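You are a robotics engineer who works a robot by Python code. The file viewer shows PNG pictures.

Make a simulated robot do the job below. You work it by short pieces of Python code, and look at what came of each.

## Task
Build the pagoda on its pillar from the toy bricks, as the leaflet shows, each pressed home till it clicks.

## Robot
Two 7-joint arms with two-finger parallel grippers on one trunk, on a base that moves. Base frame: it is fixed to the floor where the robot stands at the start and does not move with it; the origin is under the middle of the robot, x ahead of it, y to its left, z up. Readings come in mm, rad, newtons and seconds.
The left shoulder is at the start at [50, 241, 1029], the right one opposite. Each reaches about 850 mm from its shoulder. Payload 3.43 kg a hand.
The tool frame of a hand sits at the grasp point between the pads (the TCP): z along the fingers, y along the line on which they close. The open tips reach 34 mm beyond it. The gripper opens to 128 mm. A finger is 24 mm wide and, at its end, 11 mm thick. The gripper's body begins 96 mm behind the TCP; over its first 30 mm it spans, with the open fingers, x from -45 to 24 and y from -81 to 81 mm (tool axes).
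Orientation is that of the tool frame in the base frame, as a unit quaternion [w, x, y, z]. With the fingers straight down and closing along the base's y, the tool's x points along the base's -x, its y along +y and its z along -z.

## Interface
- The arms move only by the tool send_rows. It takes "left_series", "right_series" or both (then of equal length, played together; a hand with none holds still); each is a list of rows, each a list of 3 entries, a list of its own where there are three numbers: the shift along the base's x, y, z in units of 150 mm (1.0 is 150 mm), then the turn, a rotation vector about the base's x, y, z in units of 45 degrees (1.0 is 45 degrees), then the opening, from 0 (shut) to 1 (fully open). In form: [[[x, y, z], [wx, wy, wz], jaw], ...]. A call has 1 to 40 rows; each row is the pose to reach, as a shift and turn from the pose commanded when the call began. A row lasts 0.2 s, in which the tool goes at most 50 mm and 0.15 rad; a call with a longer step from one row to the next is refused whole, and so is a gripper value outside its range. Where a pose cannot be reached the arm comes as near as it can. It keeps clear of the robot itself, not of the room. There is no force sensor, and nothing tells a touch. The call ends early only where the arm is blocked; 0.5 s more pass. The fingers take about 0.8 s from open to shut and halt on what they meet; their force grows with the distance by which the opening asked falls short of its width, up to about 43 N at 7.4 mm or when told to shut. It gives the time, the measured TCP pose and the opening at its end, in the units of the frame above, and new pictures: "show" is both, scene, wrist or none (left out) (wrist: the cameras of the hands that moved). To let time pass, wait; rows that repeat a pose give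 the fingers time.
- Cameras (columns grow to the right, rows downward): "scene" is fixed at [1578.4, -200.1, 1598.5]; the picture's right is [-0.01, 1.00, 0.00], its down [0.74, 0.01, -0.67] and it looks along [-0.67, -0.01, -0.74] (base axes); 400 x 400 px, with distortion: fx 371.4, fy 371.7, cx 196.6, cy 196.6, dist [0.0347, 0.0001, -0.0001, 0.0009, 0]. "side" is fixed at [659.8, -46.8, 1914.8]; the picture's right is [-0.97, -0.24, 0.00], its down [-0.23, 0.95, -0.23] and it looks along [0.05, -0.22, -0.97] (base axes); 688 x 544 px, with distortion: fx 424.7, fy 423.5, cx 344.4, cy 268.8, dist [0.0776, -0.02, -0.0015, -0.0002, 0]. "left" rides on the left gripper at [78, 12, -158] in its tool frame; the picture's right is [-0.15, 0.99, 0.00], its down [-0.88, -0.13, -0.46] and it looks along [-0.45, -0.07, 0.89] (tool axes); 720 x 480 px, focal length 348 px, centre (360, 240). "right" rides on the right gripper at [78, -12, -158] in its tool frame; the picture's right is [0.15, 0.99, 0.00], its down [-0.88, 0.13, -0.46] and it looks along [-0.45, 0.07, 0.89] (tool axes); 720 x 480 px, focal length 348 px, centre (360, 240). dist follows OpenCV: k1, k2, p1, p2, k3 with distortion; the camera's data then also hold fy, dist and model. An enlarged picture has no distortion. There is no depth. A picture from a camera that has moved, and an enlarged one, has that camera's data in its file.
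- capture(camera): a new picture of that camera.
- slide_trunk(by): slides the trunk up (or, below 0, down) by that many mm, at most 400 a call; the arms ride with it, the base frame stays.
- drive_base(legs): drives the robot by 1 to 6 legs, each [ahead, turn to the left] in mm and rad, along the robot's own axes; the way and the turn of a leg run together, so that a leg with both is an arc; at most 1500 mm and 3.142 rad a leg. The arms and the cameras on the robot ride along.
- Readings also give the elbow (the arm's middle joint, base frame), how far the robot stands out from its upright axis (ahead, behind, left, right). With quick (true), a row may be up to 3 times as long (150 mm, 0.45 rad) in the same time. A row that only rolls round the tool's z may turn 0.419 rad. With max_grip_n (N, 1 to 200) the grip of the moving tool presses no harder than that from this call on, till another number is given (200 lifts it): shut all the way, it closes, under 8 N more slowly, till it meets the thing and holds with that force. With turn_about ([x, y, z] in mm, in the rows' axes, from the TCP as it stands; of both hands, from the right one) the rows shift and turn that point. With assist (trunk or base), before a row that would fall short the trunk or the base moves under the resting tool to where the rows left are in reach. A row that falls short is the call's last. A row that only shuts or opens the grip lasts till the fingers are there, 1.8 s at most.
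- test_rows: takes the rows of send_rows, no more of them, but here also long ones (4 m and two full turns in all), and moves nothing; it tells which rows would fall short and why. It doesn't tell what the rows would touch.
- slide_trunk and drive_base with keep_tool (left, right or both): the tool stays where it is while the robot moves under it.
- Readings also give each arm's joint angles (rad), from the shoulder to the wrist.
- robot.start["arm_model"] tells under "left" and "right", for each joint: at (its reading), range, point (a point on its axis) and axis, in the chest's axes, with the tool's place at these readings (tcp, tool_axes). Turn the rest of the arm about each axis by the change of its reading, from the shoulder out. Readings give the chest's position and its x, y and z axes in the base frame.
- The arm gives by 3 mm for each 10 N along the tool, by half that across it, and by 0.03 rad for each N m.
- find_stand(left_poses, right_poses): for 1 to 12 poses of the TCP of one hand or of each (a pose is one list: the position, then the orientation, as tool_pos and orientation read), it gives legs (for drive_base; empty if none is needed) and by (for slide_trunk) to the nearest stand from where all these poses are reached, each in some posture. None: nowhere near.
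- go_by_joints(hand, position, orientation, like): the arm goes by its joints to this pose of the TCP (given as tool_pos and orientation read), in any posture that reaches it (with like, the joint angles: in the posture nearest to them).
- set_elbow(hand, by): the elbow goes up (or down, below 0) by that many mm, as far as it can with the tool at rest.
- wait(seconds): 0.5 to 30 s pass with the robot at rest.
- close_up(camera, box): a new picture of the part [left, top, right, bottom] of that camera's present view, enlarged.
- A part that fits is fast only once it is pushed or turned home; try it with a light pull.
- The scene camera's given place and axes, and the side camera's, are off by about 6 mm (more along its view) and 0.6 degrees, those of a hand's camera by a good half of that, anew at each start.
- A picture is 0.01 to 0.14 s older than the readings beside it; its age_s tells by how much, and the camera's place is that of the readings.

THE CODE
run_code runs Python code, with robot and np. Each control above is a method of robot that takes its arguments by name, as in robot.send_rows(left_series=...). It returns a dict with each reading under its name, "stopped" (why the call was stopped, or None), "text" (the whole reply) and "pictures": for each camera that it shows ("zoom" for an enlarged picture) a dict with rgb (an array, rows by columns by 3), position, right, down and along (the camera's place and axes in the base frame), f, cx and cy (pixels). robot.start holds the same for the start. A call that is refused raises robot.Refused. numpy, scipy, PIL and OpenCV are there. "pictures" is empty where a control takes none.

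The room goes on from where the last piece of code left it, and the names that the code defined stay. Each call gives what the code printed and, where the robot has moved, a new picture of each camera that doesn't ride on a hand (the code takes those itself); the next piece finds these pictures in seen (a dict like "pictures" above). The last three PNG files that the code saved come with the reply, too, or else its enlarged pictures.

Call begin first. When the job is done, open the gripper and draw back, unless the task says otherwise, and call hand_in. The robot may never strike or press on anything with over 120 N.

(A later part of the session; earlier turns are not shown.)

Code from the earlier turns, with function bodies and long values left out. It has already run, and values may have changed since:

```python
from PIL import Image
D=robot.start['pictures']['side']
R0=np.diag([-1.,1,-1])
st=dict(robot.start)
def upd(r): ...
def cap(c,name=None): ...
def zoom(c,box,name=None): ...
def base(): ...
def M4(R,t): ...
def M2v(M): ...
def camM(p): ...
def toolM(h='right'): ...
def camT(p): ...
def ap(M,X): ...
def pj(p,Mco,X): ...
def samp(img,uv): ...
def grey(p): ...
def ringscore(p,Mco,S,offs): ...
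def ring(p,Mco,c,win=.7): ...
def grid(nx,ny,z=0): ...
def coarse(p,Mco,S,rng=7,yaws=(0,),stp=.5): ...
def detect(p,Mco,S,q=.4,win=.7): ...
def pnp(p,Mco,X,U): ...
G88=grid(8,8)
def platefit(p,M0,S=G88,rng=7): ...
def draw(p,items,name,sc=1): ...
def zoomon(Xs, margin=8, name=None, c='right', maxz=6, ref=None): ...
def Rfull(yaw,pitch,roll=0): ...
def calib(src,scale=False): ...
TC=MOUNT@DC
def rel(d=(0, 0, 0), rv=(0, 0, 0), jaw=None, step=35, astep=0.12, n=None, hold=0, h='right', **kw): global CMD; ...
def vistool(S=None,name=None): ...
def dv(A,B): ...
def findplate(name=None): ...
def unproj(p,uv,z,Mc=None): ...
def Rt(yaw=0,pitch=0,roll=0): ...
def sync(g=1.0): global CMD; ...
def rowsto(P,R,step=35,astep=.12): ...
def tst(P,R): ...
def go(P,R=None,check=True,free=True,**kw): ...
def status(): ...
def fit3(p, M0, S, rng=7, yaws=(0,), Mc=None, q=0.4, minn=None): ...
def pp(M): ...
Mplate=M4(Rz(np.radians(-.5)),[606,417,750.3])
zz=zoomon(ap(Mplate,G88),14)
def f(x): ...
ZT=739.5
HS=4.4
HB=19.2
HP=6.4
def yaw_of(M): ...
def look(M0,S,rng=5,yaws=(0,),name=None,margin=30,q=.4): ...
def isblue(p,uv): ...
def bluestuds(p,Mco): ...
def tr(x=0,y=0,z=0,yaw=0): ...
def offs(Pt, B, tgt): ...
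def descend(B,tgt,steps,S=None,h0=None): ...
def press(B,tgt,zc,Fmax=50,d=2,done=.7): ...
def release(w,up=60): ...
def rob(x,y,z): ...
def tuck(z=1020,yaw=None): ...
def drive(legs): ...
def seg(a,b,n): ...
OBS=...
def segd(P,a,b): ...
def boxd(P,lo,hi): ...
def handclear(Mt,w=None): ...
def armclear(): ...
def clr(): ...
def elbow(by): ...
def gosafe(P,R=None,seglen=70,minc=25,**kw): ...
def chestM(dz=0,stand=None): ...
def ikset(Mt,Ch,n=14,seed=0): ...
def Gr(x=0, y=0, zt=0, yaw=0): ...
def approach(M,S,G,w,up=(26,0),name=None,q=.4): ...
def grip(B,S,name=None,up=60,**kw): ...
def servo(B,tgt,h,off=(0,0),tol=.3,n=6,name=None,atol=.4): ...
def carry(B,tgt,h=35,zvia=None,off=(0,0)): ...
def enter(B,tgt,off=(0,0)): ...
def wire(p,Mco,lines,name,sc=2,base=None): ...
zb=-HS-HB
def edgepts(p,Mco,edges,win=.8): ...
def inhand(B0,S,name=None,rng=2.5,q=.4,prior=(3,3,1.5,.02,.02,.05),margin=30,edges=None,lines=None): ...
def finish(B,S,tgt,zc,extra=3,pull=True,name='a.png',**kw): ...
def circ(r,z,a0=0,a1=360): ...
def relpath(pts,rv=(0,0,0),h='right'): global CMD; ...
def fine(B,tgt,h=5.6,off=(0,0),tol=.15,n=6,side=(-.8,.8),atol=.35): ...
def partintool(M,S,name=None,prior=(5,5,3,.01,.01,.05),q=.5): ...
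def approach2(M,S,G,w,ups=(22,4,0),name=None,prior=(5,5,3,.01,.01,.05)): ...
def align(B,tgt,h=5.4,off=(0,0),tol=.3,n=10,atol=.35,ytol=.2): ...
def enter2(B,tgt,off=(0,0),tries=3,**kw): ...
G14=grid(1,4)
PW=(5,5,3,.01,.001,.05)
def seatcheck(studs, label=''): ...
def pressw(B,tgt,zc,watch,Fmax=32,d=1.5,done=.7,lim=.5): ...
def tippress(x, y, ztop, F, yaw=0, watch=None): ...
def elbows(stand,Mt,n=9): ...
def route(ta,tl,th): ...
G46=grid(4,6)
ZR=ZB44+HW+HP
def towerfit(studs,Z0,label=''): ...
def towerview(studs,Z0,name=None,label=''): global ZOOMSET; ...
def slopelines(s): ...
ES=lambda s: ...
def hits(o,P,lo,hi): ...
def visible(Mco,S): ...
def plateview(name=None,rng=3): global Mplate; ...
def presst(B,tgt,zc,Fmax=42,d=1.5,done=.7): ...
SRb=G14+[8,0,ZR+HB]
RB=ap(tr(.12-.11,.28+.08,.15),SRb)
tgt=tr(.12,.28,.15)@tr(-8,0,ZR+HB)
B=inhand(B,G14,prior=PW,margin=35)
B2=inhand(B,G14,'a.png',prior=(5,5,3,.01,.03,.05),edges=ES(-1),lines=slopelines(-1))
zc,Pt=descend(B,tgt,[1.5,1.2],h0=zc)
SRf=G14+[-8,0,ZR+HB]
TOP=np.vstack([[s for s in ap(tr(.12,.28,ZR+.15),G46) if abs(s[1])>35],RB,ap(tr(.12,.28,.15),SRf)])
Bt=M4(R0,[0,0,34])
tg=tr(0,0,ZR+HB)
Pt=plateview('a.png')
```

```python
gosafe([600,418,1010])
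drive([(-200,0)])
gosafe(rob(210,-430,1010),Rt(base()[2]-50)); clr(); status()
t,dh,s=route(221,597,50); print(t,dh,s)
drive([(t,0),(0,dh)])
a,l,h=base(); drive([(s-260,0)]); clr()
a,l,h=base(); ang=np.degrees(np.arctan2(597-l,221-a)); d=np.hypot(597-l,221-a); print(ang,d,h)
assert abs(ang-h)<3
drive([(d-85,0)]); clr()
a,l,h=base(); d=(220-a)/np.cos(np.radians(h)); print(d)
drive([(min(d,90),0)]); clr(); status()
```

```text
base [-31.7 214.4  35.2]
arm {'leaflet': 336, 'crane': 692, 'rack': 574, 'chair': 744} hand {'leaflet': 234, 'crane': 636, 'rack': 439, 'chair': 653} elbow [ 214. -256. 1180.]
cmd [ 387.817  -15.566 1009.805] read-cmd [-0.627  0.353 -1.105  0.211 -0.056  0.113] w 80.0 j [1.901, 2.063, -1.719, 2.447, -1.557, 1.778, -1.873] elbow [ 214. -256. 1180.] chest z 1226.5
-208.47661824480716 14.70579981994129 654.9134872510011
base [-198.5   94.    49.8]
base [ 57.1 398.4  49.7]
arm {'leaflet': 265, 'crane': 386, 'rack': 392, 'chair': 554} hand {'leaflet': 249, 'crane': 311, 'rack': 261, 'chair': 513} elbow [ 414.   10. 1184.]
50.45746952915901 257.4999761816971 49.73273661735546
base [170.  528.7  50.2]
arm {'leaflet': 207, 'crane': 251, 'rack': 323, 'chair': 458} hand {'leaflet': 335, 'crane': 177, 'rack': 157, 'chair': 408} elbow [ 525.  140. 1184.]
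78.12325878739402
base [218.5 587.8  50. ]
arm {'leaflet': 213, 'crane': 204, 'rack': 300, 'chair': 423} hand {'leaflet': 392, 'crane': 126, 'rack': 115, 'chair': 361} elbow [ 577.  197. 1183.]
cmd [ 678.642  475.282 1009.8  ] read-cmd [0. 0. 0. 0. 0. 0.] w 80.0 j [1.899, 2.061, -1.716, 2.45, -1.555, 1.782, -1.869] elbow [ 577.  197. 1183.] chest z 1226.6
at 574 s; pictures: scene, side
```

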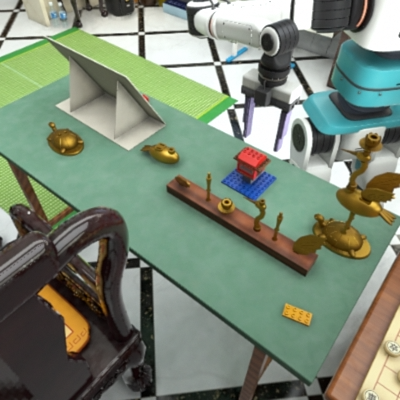

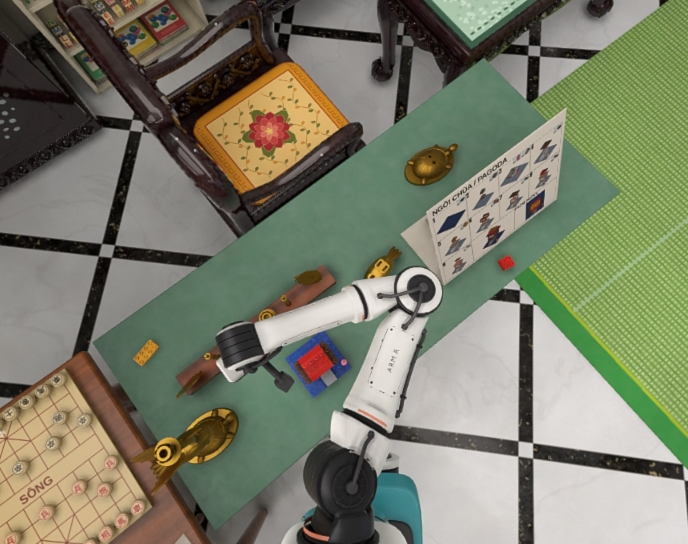

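```python
gosafe([820,520,1030],Rt(5)); clr()
upd(robot.slide_trunk(by=-35)); sync(); clr()
gosafe([900,620,990],Rt(10)); clr()
gosafe([912,753,950],Rt(14.6)); clr()
gosafe([912,753,860],Rt(14.6)); clr(); status()
G24=grid(2,4)
M,inf=look(tr(912,753,ZT+HP+HS,14.6),G24,rng=7.5,yaws=(-3,0,3),name='a.png',margin=40); print(pp(M),inf['n'],inf['rms']); My=M
Gy=Gr(zt=-(HP+HS)+1.1)
print(tst((M@Gy)[:3,3],(M@Gy)[:3,:3]),handclear(M@Gy,78))
```

```text
arm {'leaflet': 260, 'crane': 237, 'rack': 293, 'chair': 347} hand {'leaflet': 450, 'crane': 162, 'rack': 101, 'chair': 231} elbow [ 664.  264. 1221.]
arm {'leaflet': 238, 'crane': 217, 'rack': 259, 'chair': 322} hand {'leaflet': 441, 'crane': 159, 'rack': 68, 'chair': 228} elbow [ 665.  266. 1186.]
arm {'leaflet': 341, 'crane': 217, 'rack': 247, 'chair': 305} hand {'leaflet': 560, 'crane': 160, 'rack': 133, 'chair': 214} elbow [ 732.  372. 1209.]
arm {'leaflet': 461, 'crane': 146, 'rack': 236, 'chair': 339} hand {'leaflet': 687, 'crane': 145, 'rack': 160, 'chair': 309} elbow [ 745.  506. 1201.]
arm {'leaflet': 456, 'crane': 121, 'rack': 190, 'chair': 313} hand {'leaflet': 685, 'crane': 145, 'rack': 112, 'chair': 297} elbow [ 741.  515. 1162.]
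cmd [912.071 753.311 859.685] read-cmd [ 0.401  1.763 -1.785  0.088  0.261 -0.226] w 80.0 j [1.457, 0.798, -1.719, 0.937, -1.494, 1.34, -2.382] elbow [ 741.  515. 1162.] chest z 1191.6
[915.61 755.41 750.30] yaw 14.22 pitch 0.00 roll 0.00 8 0.13
every row is in reach {'leaflet': 688, 'crane': 147, 'rack': 87, 'chair': 298}
at 583 s; pictures: scene, side, a.png
```

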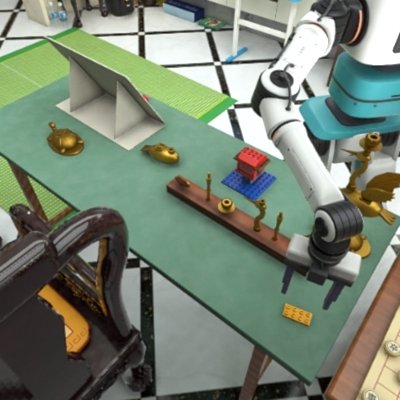

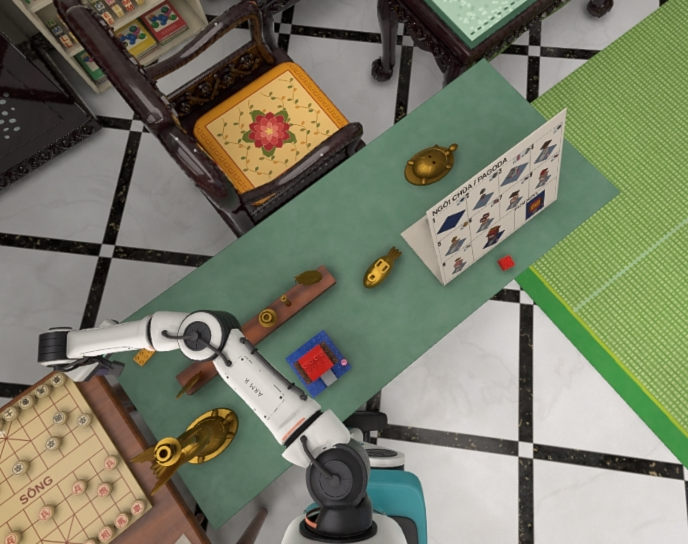

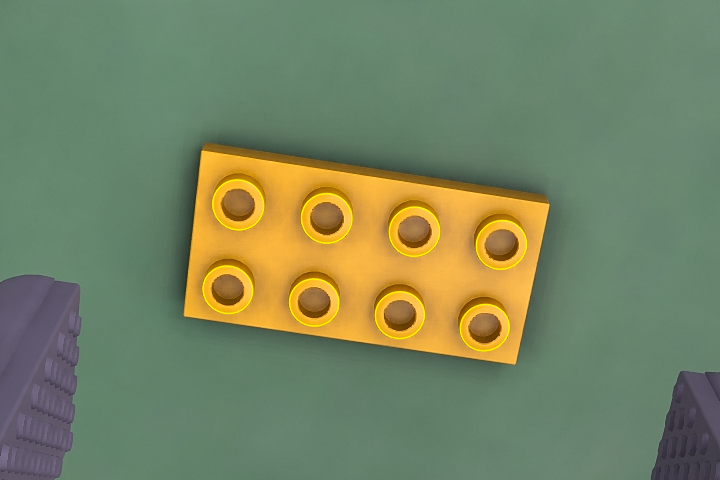

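```python
M,B=approach2(My,G24,Gy,78); clr()
rel(jaw=0,hold=1); B=inhand(B,G24,margin=25)
rel((0,0,70),step=20); B=inhand(B,G24,'a.png',margin=25)
gosafe([912,750,955]); gosafe([900,620,995],Rt(10)); gosafe([820,520,1000],Rt(5)); clr()
upd(robot.slide_trunk(by=30)); sync()
gosafe([690,480,1015],Rt(0)); clr()
drive([(-215,0)]); clr()
B=inhand(B,G24,margin=25)
```

```text
to grasp (part axes) [  0.685  -0.716 -20.948  -0.306   0.277  -0.149] n 8 103
to grasp (part axes) [ 0.182 -0.796 -4.336 -0.085 -0.246  0.384] n 8 94
to grasp (part axes) [ 0.109  0.058  0.075 -0.046 -0.184 -0.204] n 8 92
arm {'leaflet': 470, 'crane': 92, 'rack': 132, 'chair': 303} hand {'leaflet': 688, 'crane': 149, 'rack': 88, 'chair': 297} elbow [ 727.  546. 1116.]
inhand [-0.95 -0.34 -24.20] yaw 0.19 pitch -0.05 roll -0.20 n 8 rms 0.10 edge 0 0.00 w 62.8
inhand [-0.97 -0.33 -24.18] yaw 0.20 pitch 0.02 roll -0.13 n 8 rms 0.08 edge 0 0.00 w 62.8
arm {'leaflet': 240, 'crane': 221, 'rack': 264, 'chair': 326} hand {'leaflet': 443, 'crane': 159, 'rack': 73, 'chair': 231} elbow [ 662.  265. 1191.]
arm {'leaflet': 214, 'crane': 205, 'rack': 301, 'chair': 418} hand {'leaflet': 398, 'crane': 124, 'rack': 111, 'chair': 354} elbow [ 583.  203. 1187.]
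base [ 76.5 423.6  50.2]
arm {'leaflet': 238, 'crane': 350, 'rack': 369, 'chair': 524} hand {'leaflet': 264, 'crane': 272, 'rack': 227, 'chair': 480} elbow [ 451.   41. 1188.]
inhand [-0.91 -0.26 -24.29] yaw 0.23 pitch -0.13 roll -0.05 n 8 rms 0.06 edge 0 0.00 w 62.9
at 599 s; pictures: scene, side, a.png
```

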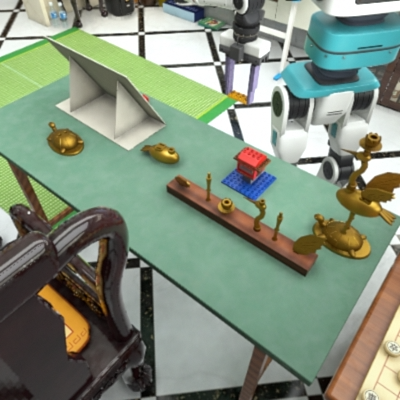

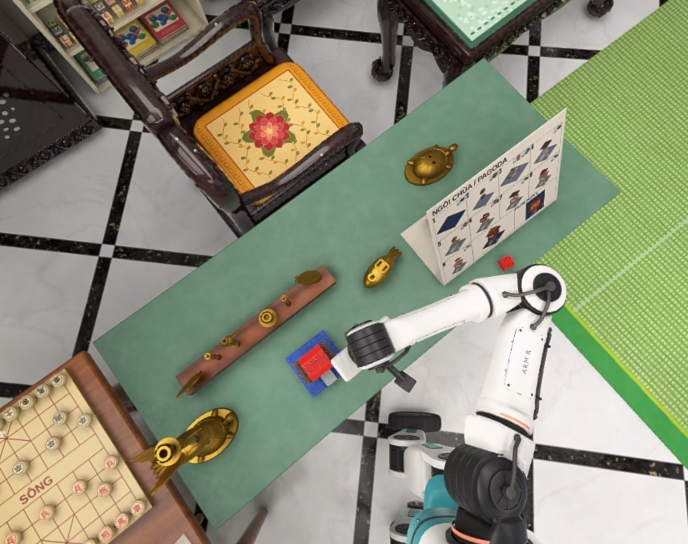

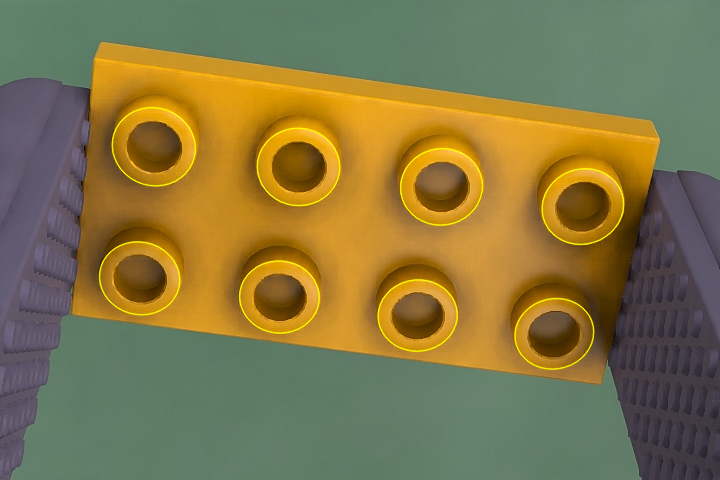

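```python
HELD=(B,[-16,-32,-HS-HP],[16,32,0])
TOP=np.vstack([[s for s in ap(tr(.12,.28,ZR+.15),G46) if abs(s[1])>35],ap(tr(.12-.15,.28+.06,.15),SRb),ap(tr(.12+.2,.28+.08,.15),SRf)])
ZOOMSET=np.vstack([G88[G88[:,0]<-20],TOP])
tgt=tr(.14,.34,.15)@tr(0,0,ZR+HB+HP)
gosafe([615,417,985],Rt(-1)); Pt=plateview('b.png',rng=6); Pt=plateview(); print(pp(Mplate),plateview.n)
seatcheck(ap(tr(.14,.34,.15),np.vstack([SRf,SRb])),'ridge')
carry(B,tgt,25,985)
Pt=servo(B,tgt,25,n=1,tol=.8)
B=inhand(B,G24,margin=25)
Pt=servo(B,tgt,9,n=1,tol=.6,name='a.png')
```

```text
[605.82 417.02 750.30] yaw -1.28 pitch 0.00 roll 0.00 (12, 14, 0.11, [-0.05, 0.07])
  seat ridge n 8 mean [0.04 0.02] sd [0.16 0.02]
arm {'leaflet': 211, 'crane': 214, 'rack': 253, 'chair': 431} hand {'leaflet': 325, 'crane': 157, 'rack': 146, 'chair': 406} elbow [ 550.  133. 1217.]
  off [-0.123  1.009  0.254  0.14  -0.177  0.1  ] (14, 4, 0.07, [-0.15, 0.19])
  off [ 0.252  0.027 -0.046  0.133 -0.141  0.114] (13, 4, 0.07, [-0.1, 0.07])
inhand [-0.94 -0.26 -24.22] yaw 0.22 pitch -0.05 roll -0.12 n 8 rms 0.08 edge 0 0.00 w 62.9
  off [ 0.227  0.021 16.026  0.06  -0.054  0.114] (14, 4, 0.07, [-0.11, 0.07])
  off [-0.02  -0.332 -0.173 -0.002 -0.078  0.081] (14, 3, 0.08, [-0.08, 0.27])
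at 605 s; pictures: scene, side, b.png, a.png
```

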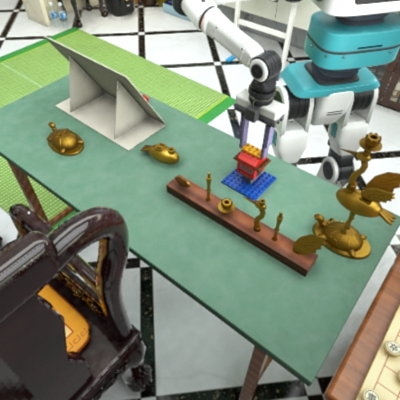

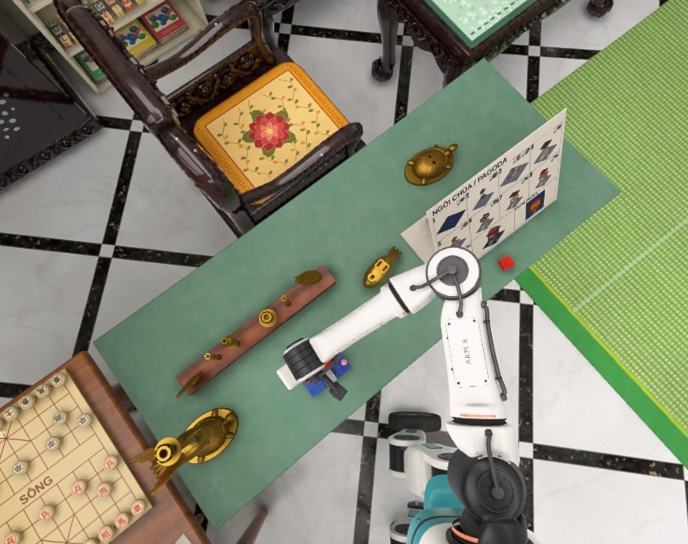

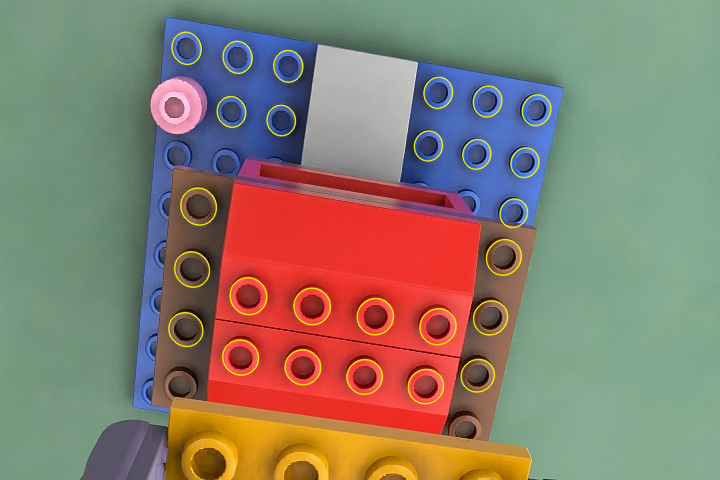

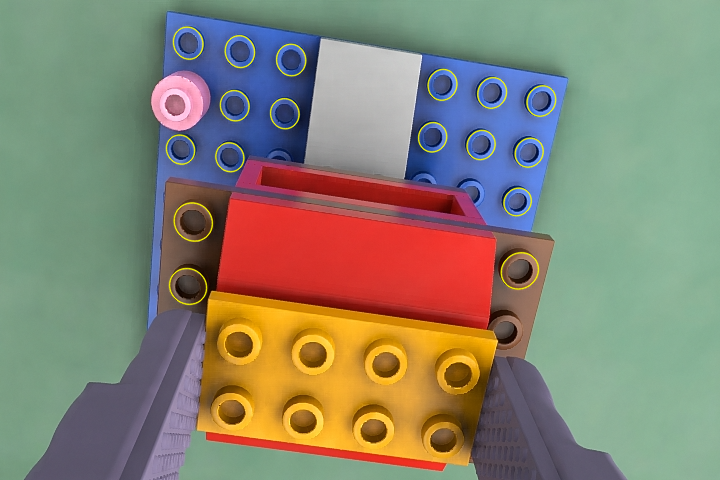

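```python
def enter2(B,tgt,off=(0,0),tries=3,**kw):
    for k in range(tries):
        Pt=align(B,tgt,off=off,**kw); zc=offs(Pt,B,tgt)[2]
        zc,Pt=descend(B,tgt,[1.5,1.5,1.5],h0=zc)
        if offs(Pt,B,tgt)[2]<3.9: return zc,Pt
        print('not in; retry'); rel((0,0,5.6-zc),step=4)
    raise RuntimeError('did not enter')
zc,Pt=enter2(B,tgt)
zc,Pt=presst(B,tgt,zc,44)
B2=inhand(B,G24,'a.png',margin=25); print(offs(Pt,B2,tgt))
```

```text
al [-0.02 -0.33  3.41 -0.   -0.08  0.08] 14
  al [-0.   -0.17  0.01  0.02 -0.05  0.07] 14
cmd h 3.9 tool-based off [-0.603  0.584  4.345  0.039 -0.08   0.078] F~1 plate [606.  416.3] (14, 2, 0.08, [-0.1, 0.19])
cmd h 2.4 tool-based off [-0.513  0.457  4.302  0.05  -0.061  0.088] F~6 plate [606.  416.4] (14, 2, 0.07, [-0.12, 0.17])
cmd h 0.9 tool-based off [-0.526  0.514  4.25  -0.043 -0.101  0.089] F~11 plate [606.1 416.3] (14, 2, 0.07, [-0.11, 0.16])
not in; retry
  al [-0.32  0.67  0.19  0.02 -0.08  0.08] 14
  al [-0.12  0.72  0.87  0.03 -0.08  0.1 ] 14
  al [-0.05  0.82 -0.02  0.04 -0.09  0.08] 14
  al [ 0.59  0.08 -0.12  0.04 -0.08  0.12] 14
  al [-0.15 -0.6  -0.09  0.05 -0.1   0.1 ] 14
  al [-0.03  0.38 -0.1   0.02 -0.07  0.06] 14
  al [-0.15  0.16 -0.15  0.05 -0.08  0.09] 14
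cmd h 3.8 tool-based off [-0.171  0.088  4.309  0.06  -0.078  0.075] F~2 plate [605.8 416.5] (14, 2, 0.08, [-0.04, 0.16])
cmd h 2.3 tool-based off [ 0.091  0.077  4.04   0.023 -0.082  0.131] F~6 plate [605.8 416.4] (14, 2, 0.08, [-0.03, 0.13])
cmd h 0.8 tool-based off [ 0.071  0.027  3.764  0.019 -0.119  0.126] F~10 plate [605.7 416.5] (14, 2, 0.07, [-0.16, 0.25])
cmd h -0.7 off [ 0.075  0.026  3.482  0.035 -0.143  0.154] F~14 (14, 2, 0.06, [-0.19, 0.26])
cmd h -2.2 off [ 0.057  0.019  3.365  0.052 -0.169  0.164] F~19 (14, 2, 0.06, [-0.22, 0.27])
cmd h -3.7 off [ 0.06   0.042  3.237  0.044 -0.185  0.163] F~23 (14, 2, 0.06, [-0.21, 0.21])
cmd h -5.2 off [ 0.088  0.027  2.987  0.044 -0.226  0.147] F~27 (14, 2, 0.05, [-0.24, 0.19])
cmd h -6.7 off [ 0.097  0.083  0.978  0.106 -0.146  0.137] F~26 (14, 2, 0.06, [-0.3, 0.18])
cmd h -8.2 off [ 0.07   0.071  0.973  0.123 -0.137  0.131] F~31 (13, 2, 0.07, [-0.32, 0.14])
cmd h -9.7 off [ 0.121  0.081  0.218 -0.007 -0.108  0.141] F~33 (14, 2, 0.08, [-0.35, 0.1])
inhand [-0.92 -0.26 -24.24] yaw 0.21 pitch -0.01 roll -0.14 n 8 rms 0.06 edge 0 0.00 w 62.9
[ 0.139  0.077  0.193 -0.026 -0.07   0.13 ]
at 615 s; pictures: scene, side, a.png
```

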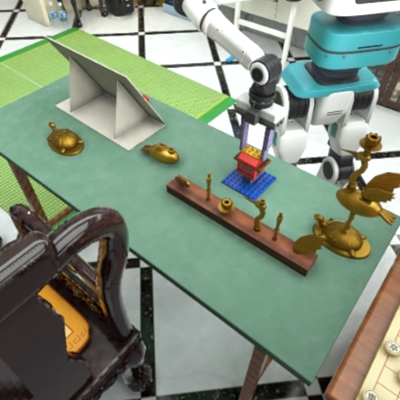

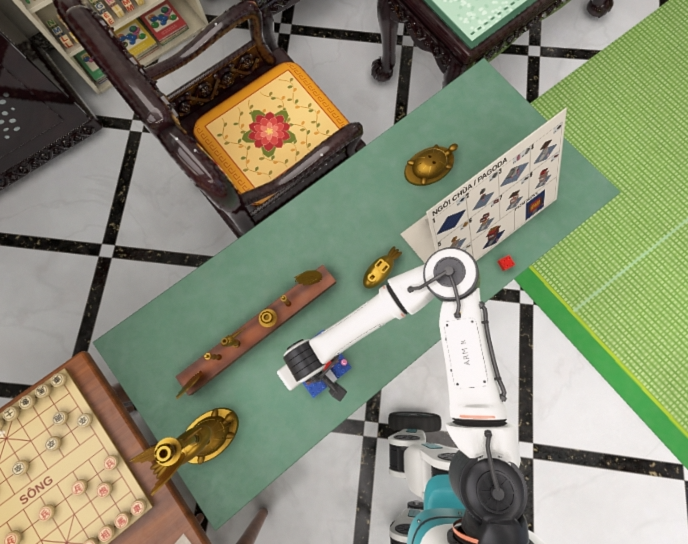

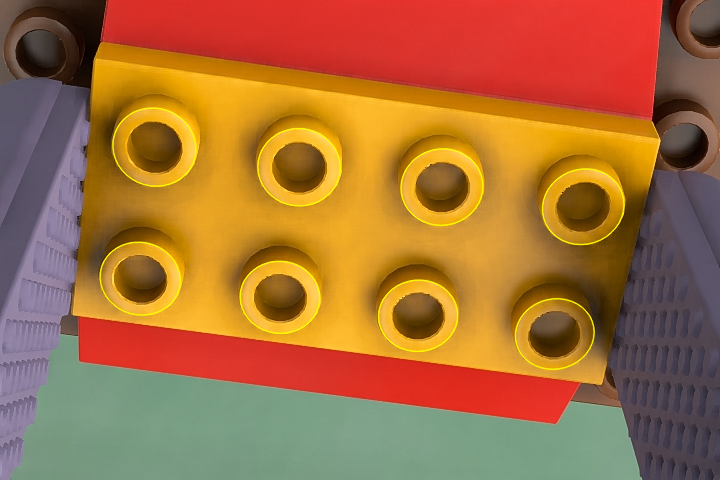

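```python
zc,Pt=descend(B,tgt,[1.5],h0=zc)
B2=finish(B,G24,tgt,zc,extra=1.5,name=None,margin=25)
release(80,45); HELD=None
ZTOP=ZR+HB+HP
BUILT=[([-16,-32,ZR-HS],[16,32,ZTOP-HS]),([-32,-32,ZR-HS],[32,32,ZR+3])]
SYP=G24+[0,0,ZTOP]
TOP=np.vstack([[s for s in ap(tr(.12,.28,ZR+.15),G46) if abs(s[1])>35],ap(tr(.24,.4,.2),SYP)])
ZOOMSET=np.vstack([G88[G88[:,0]<-20],TOP])
Pt=plateview(); print(plateview.n)
rel(jaw=0,hold=1)
Bt=M4(R0,[0,0,34]); tg=tr(0,0,ZTOP)
carry(Bt,tg,30)
tippress(0,0,ZTOP,55)
rel((0,0,45),step=20); rel(jaw=1,hold=4)
gosafe([600,418,985]); Pt=plateview('a.png'); print(plateview.n)
```

```text
cmd h -11.2 tool-based off [ 0.108  0.108 -0.01  -0.171 -0.136  0.135] F~37 plate [606.  416.1] (14, 2, 0.09, [-0.28, -0.01])
cmd h -12.7 tool-based off [ 0.065  0.123 -0.02  -0.184 -0.264  0.134] F~42 plate [606.3 415.7] (13, 2, 0.08, [-0.29, 0.04])
inhand [-0.85 -0.27 -24.22] yaw 0.22 pitch 0.18 roll -0.11 n 8 rms 0.05 edge 0 0.00 w 62.9
pressed [ 0.149  0.115 -0.018 -0.167 -0.032  0.138]
unloaded [ 0.16   0.042  0.112 -0.129 -0.031  0.147]
pulled 2.5 [ 0.166  0.024  0.086 -0.1   -0.025  0.147]
(14, 16, 0.12, [-0.09, 0.26])
arm {'leaflet': 213, 'crane': 222, 'rack': 267, 'chair': 439} hand {'leaflet': 324, 'crane': 159, 'rack': 155, 'chair': 410} elbow [ 547.  126. 1220.]
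  al [-0.69  0.01 23.86  0.04 -0.04 -0.06] 14
  al [-0.34  0.42  2.72  0.08 -0.08 -0.04] 14
  al [-0.25  0.55  0.21  0.13 -0.12 -0.03] 14
tip [-0.3   0.53  0.03  0.12 -0.15 -0.02] F~10
tip [-0.3   0.53  0.04  0.1  -0.17 -0.03] F~20
tip [-0.31  0.54  0.03  0.1  -0.22 -0.03] F~30
tip [-0.28  0.52 -0.13  0.12 -0.24 -0.02] F~40
tip [-0.27  0.55 -0.12  0.16 -0.36 -0.04] F~50
tip [-0.27  0.54 -0.15  0.11 -0.33 -0.04] F~59
(14, 16, 0.12, [-0.21, 0.15])
at 635 s; pictures: scene, side, a.png
```

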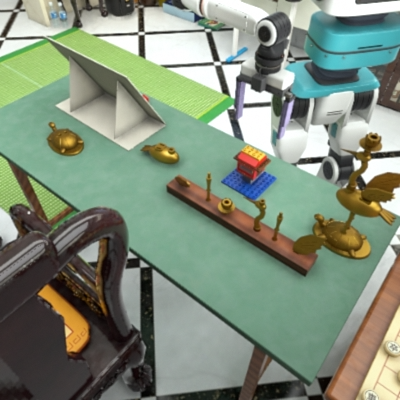

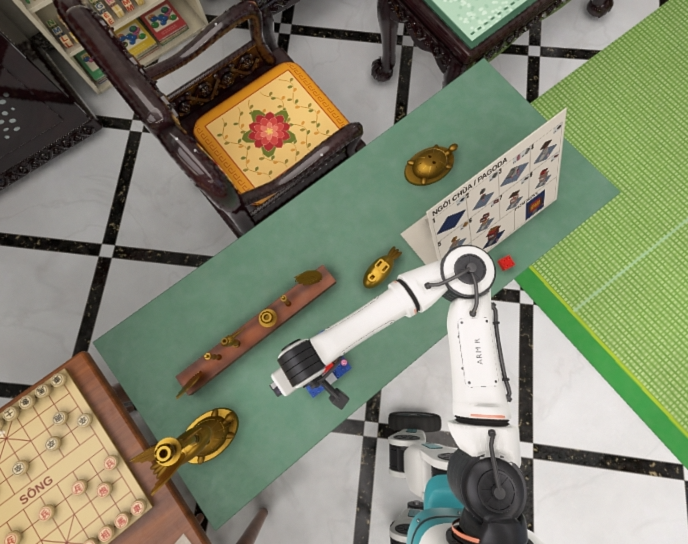

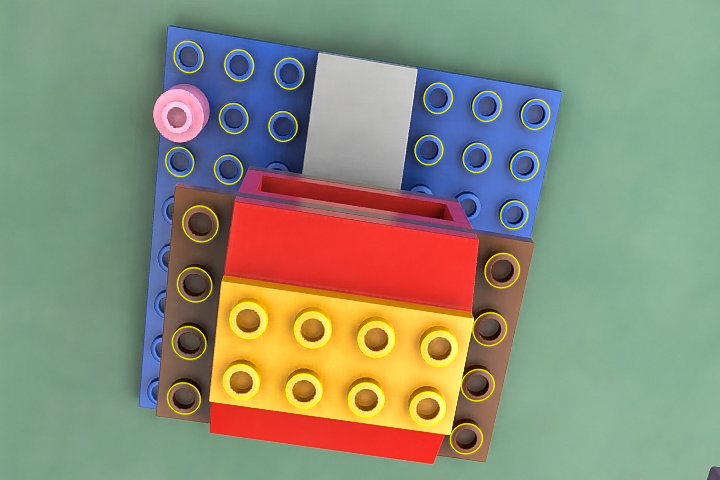

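```python
OBS['pagoda']=np.vstack([ap(Mplate,[[x,y,z] for x in np.linspace(-32,32,5) for y in np.linspace(-48,48,7) for z in np.linspace(45,ZTOP,6)]),ap(Mplate,G88),ap(Mplate,[[-40,-56,20]])])
gosafe([560,380,1010])
drive([(-260,0)]); status()
def camat(pos,yaw,pitch):
    R=Rt(yaw,pitch); return np.array(pos,float)-R@TC[:3,3],R
P,R=camat([345,215,915],38,52); print(P,handclear(M4(R,P)),tst(P,R))
gosafe(P+[0,0,60],R); gosafe(P,R); clr()
def shot(pts,name,margin=8):
    p=zoomon(ap(Mplate,pts),margin); Image.fromarray(p['rgb'][::-1,::-1]).resize((1440,960),Image.LANCZOS).save(name); return p
BOX=[[x,y,z] for x,y,z in [(-64,-64,-10),(64,64,-10),(-64,64,-10),(64,-64,-10),(0,0,ZTOP),(16,32,ZTOP),(16,-32,ZTOP),(-16,32,ZTOP)]]
v1=shot(BOX,'a.png')
v2=shot([[-64,-64,-10],[-64,16,-10],[0,0,35]],'b.png',4)
v3=shot([[-32,-48,45],[-32,48,85],[0,0,ZTOP],[32,-48,90]],'c.png',4)
```

```text
base [-85.4 223.5  50.5]
cmd [ 391.862  179.134 1010.3  ] read-cmd [ 0.  0.  0.  0. -0. -0.] w 128.1 j [1.637, 1.756, -1.534, 2.353, -1.506, 1.649, -1.632] elbow [ 346. -116. 1220.] chest z 1221.4
[476.936 336.127 878.115] {'leaflet': 263, 'crane': 303, 'rack': 214, 'chair': 489, 'pagoda': 61} right hand would fall short: row 9, 10 (row 9: joint 5 at its end (1 is at the shoulder); short by 21.0 mm and 0.105 rad; another posture of the arm reaches the last pose; with assist the robot looks for a place from which the rows are in reach)
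Traceback (most recent call last):
  File "code102", line 8, in <module>
    gosafe(P+[0,0,60],R); gosafe(P,R); clr()
    ~~~~~~^^^^^^^^^^^^^^
  File "code40", line 26, in gosafe
    if 'every row is in reach' not in t: raise RuntimeError(t)
                                         ^^^^^^^^^^^^^^^^^^^^^
RuntimeError: right hand would fall short: row 10 (row 10: joint 5 at its end (1 is at the shoulder); short by 18.0 mm and 0.105 rad; another posture of the arm reaches the last pose; with assist the robot looks for a place from which the rows are in reach)
at 638 s; pictures: scene, side
```

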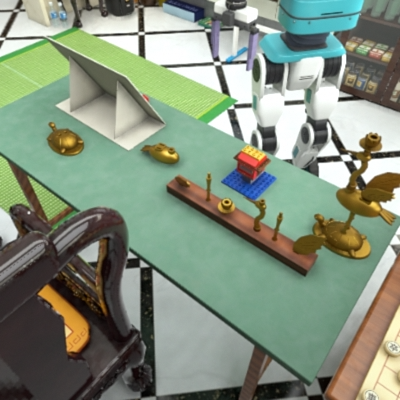

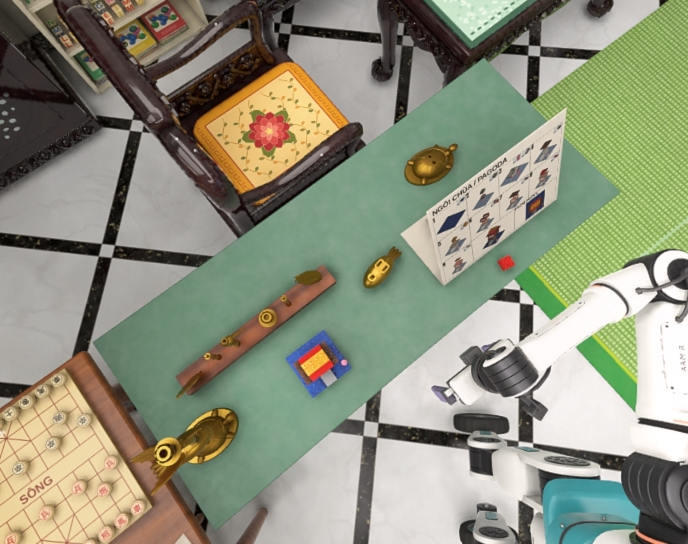

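```python
upd(robot.slide_trunk(by=-130)); sync(); status()
def shot(pts,name,margin=8):
    p=zoomon(ap(Mplate,pts),margin); Image.fromarray(p['rgb'][::-1,::-1]).resize((1440,960),Image.LANCZOS).save(name); return p
BOX=[[x,y,z] for x,y,z in [(-64,-64,-10),(64,64,-10),(-64,64,-10),(64,-64,-10),(0,0,ZTOP),(16,32,ZTOP),(16,-32,ZTOP),(-16,32,ZTOP)]]
for pos,yw,pt in [([345,215,915],38,52),([345,215,935],38,46),([345,215,950],38,40)]:
    P,R=camat(pos,yw,pt); t=tst(P,R); print(P,handclear(M4(R,P)),t)
    if 'every row' in t:
        gosafe(P,R,minh=40); clr()
        v1=shot(BOX,'a.png'); v2=shot([[-64,-64,-10],[-64,16,-10],[0,0,35]],'b.png',4); v3=shot([[-32,-48,45],[-32,48,85],[0,0,ZTOP],[32,-48,90]],'c.png',4)
        break
```

```text
cmd [392.256 179.442 878.5  ] read-cmd [ 0.  0.  0. -0.  0. -0.] w 128.1 j [1.669, 1.756, -1.566, 2.351, -1.51, 1.655, -1.632] elbow [ 344. -119. 1086.] chest z 1090.8
[476.936 336.127 878.115] {'leaflet': 263, 'crane': 303, 'rack': 214, 'chair': 489, 'pagoda': 61} every row is in reach
arm {'leaflet': 238, 'crane': 474, 'rack': 423, 'chair': 650, 'pagoda': 269} hand {'leaflet': 263, 'crane': 304, 'rack': 214, 'chair': 489, 'pagoda': 62} elbow [ 387.  -67. 1084.]
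at 644 s; pictures: scene, side, a.png, b.png, c.png
```

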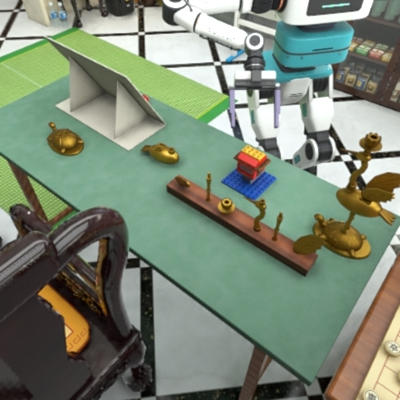

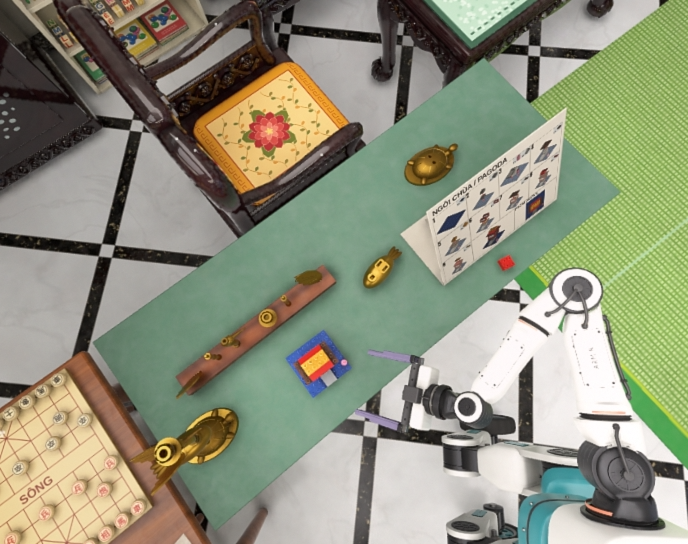

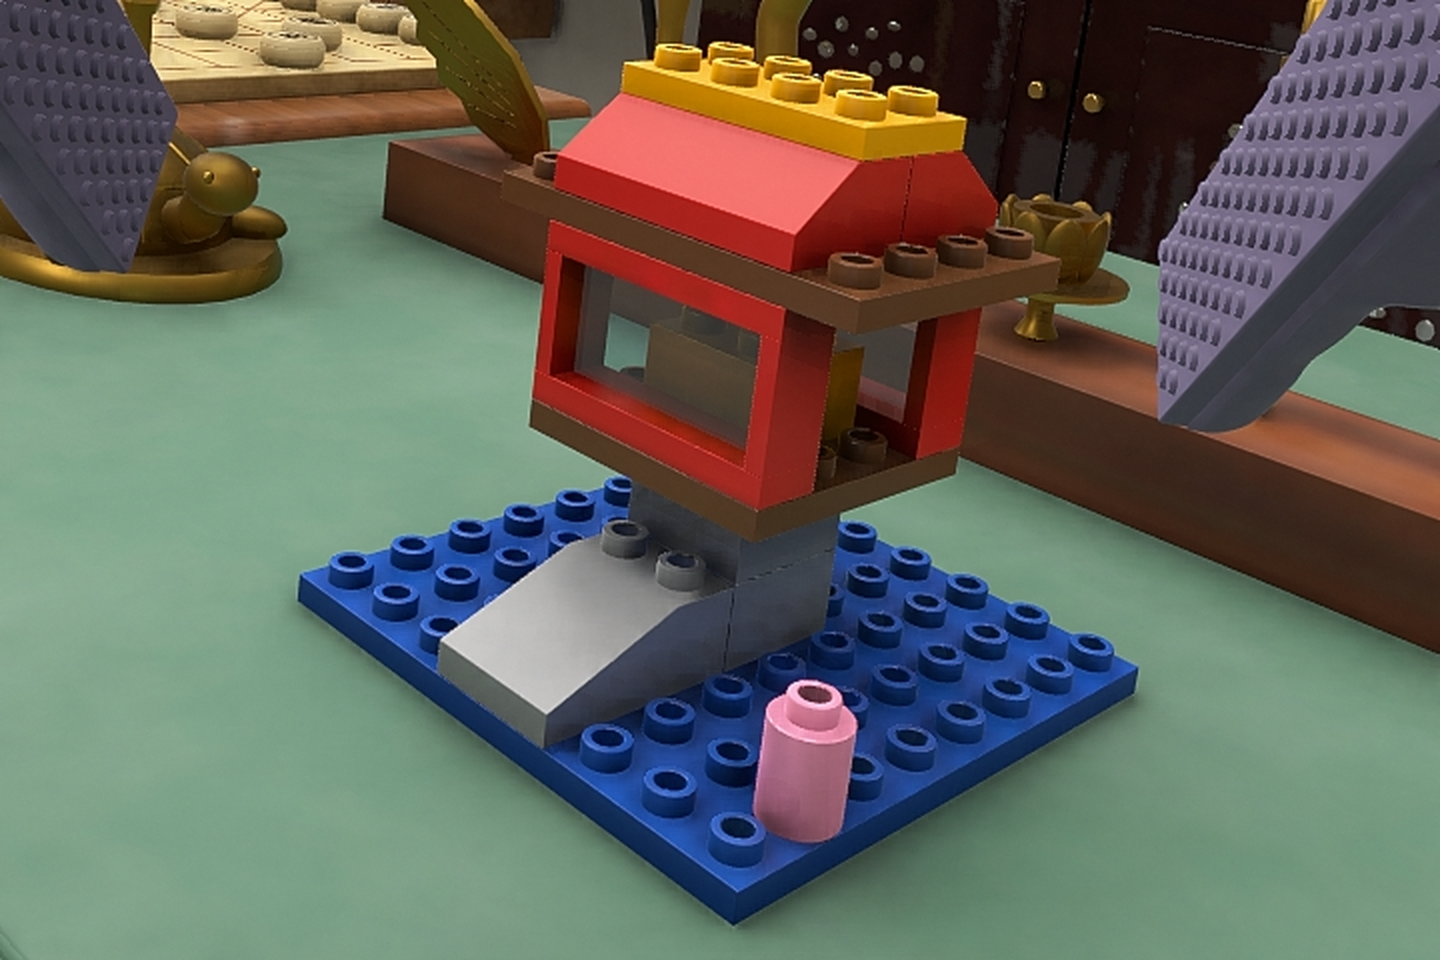

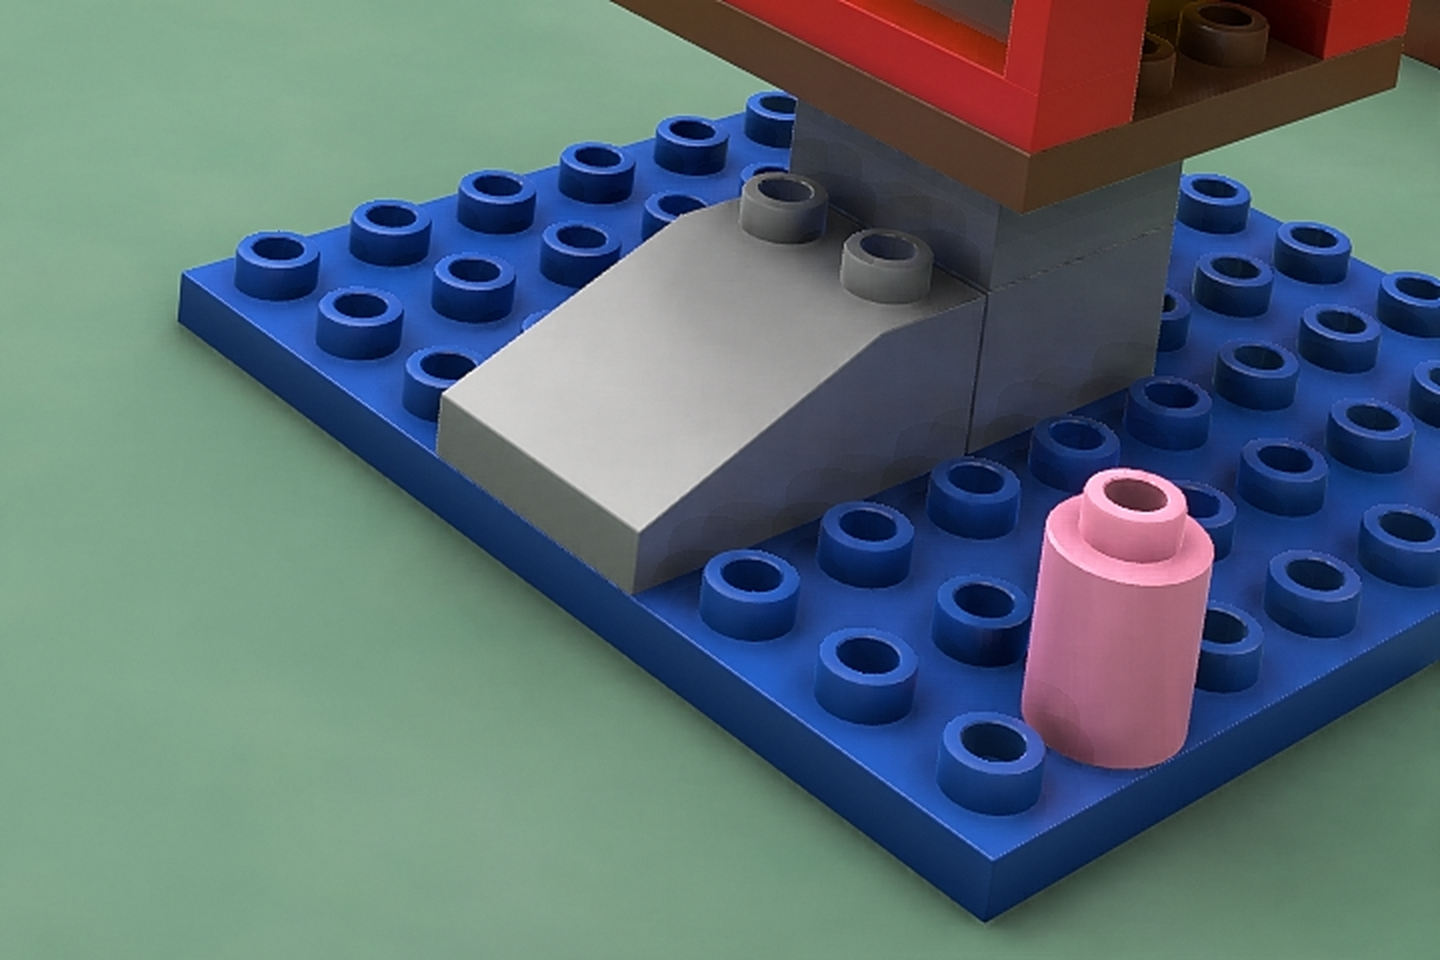

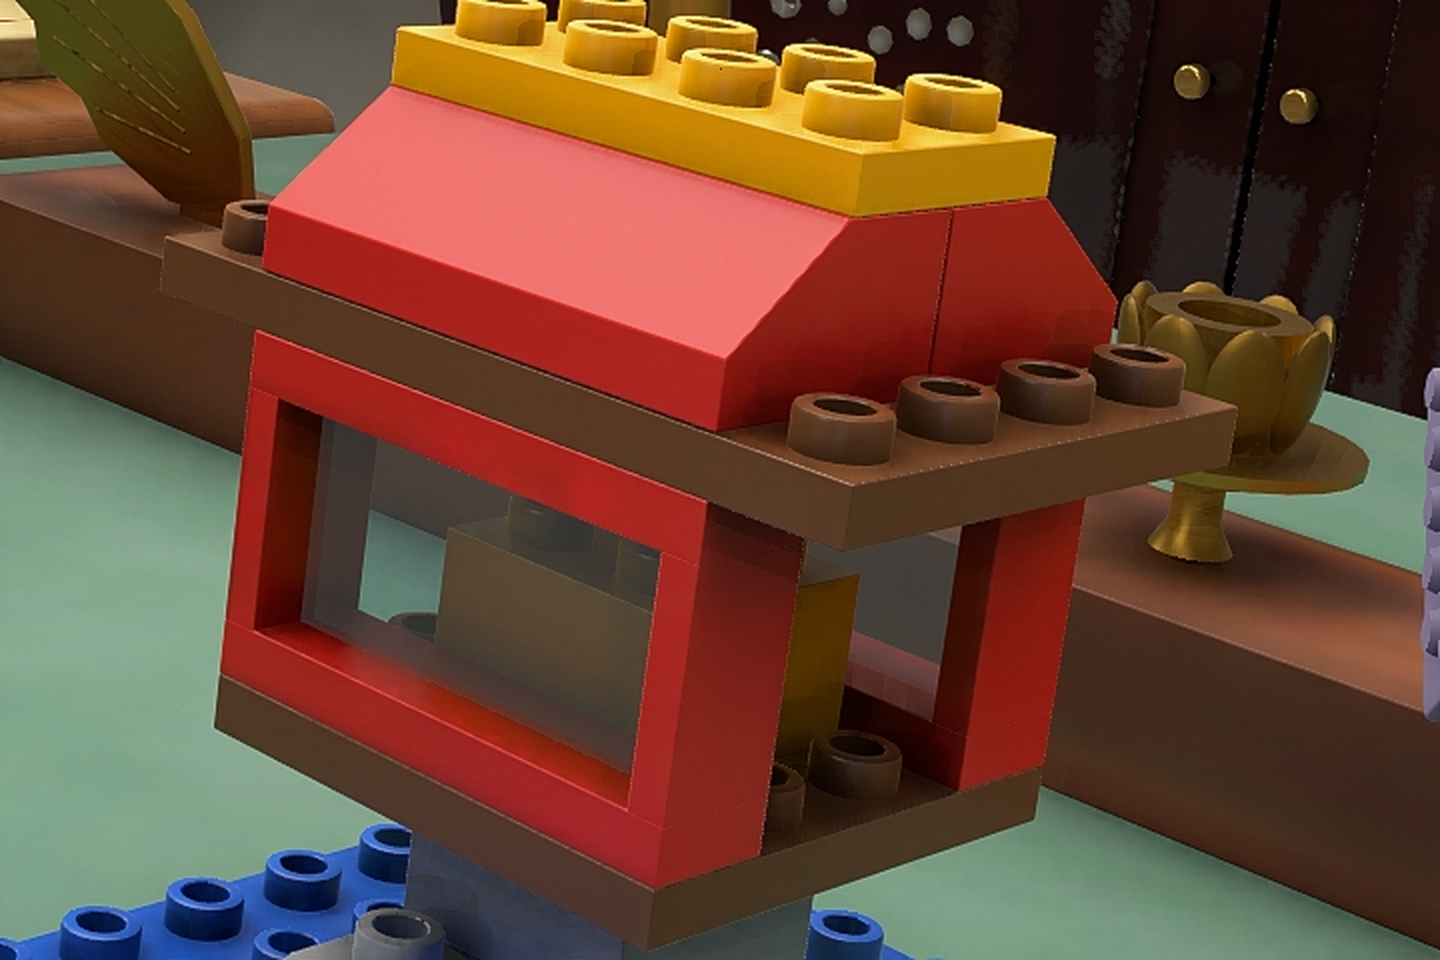

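```python
gosafe([390,200,930],Rt(20,20)); gosafe([340,160,930],Rt(10,0)); clr(); status()
upd(robot.wait(seconds=3))
now=cap('side'); d=np.abs(now['rgb'].astype(int)-D['rgb'].astype(int)).max(2)
Image.fromarray(np.hstack([now['rgb'],np.repeat(np.clip(d*3,0,255)[...,None],3,2)]).astype(np.uint8)).save('a.png')
zz=zoom('scene',[215,135,285,205]); Image.fromarray(zz['rgb']).resize((900,900),Image.LANCZOS).save('b.png')
zoom('side',[262,318,378,410],'c.png')
print(st['left_width'],st['right_width'])
```

```text
Traceback (most recent call last):
  File "code104", line 2, in <module>
    gosafe([390,200,930],Rt(20,20)); gosafe([340,160,930],Rt(10,0)); clr(); status()
    ~~~~~~^^^^^^^^^^^^^^^^^^^^^^^^^
  File "code40", line 26, in gosafe
    if 'every row is in reach' not in t: raise RuntimeError(t)
                                         ^^^^^^^^^^^^^^^^^^^^^
RuntimeError: right hand would fall short: row 1, 2, 3, 4, 5, 6 (row 1: joint 4 at its end (1 is at the shoulder); short by 9.0 mm and 0.035 rad; the last pose is in reach with the trunk moved by -100.0 mm; with assist the robot looks for a place from which the rows are in reach)
at 644 s; pictures: scene, side
```

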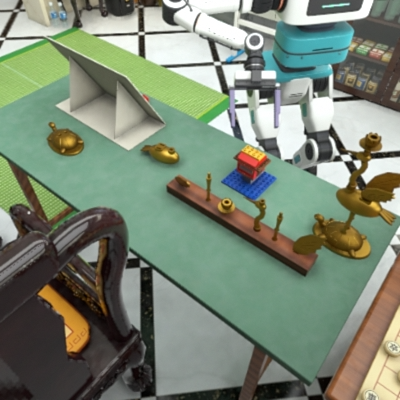

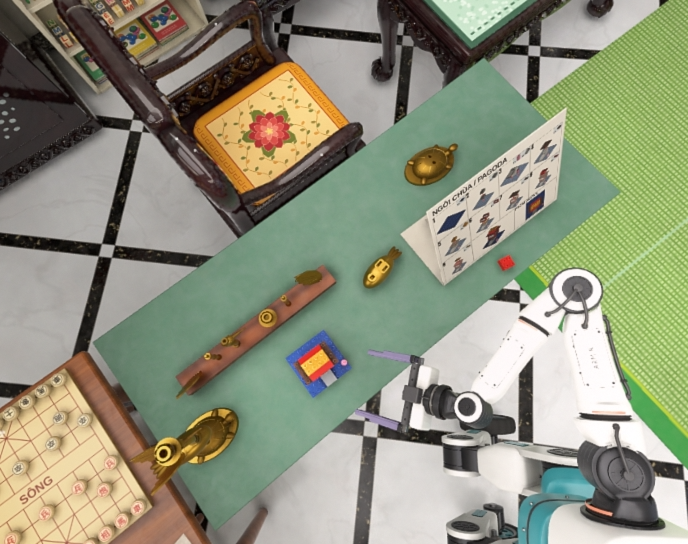

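```python
drive([(-160,0)]); clr()
upd(robot.wait(seconds=3))
now=cap('side'); d=np.abs(now['rgb'].astype(int)-D['rgb'].astype(int)).max(2)
Image.fromarray(np.hstack([now['rgb'],np.repeat(np.clip(d*3,0,255)[...,None],3,2)]).astype(np.uint8)).save('a.png')
zz=zoom('scene',[215,135,285,205]); Image.fromarray(zz['rgb']).resize((900,900),Image.LANCZOS).save('b.png')
zoom('side',[262,318,378,410],'c.png')
print(st['left_width'],st['right_width'])
```

```text
base [-187.4  102.6   50.2]
arm {'leaflet': 325, 'crane': 634, 'rack': 536, 'chair': 748, 'pagoda': 410} hand {'leaflet': 209, 'crane': 460, 'rack': 316, 'chair': 588, 'pagoda': 217} elbow [ 289. -189. 1086.]
127.9 128.1
at 649 s; pictures: scene, side, a.png, b.png, c.png
```

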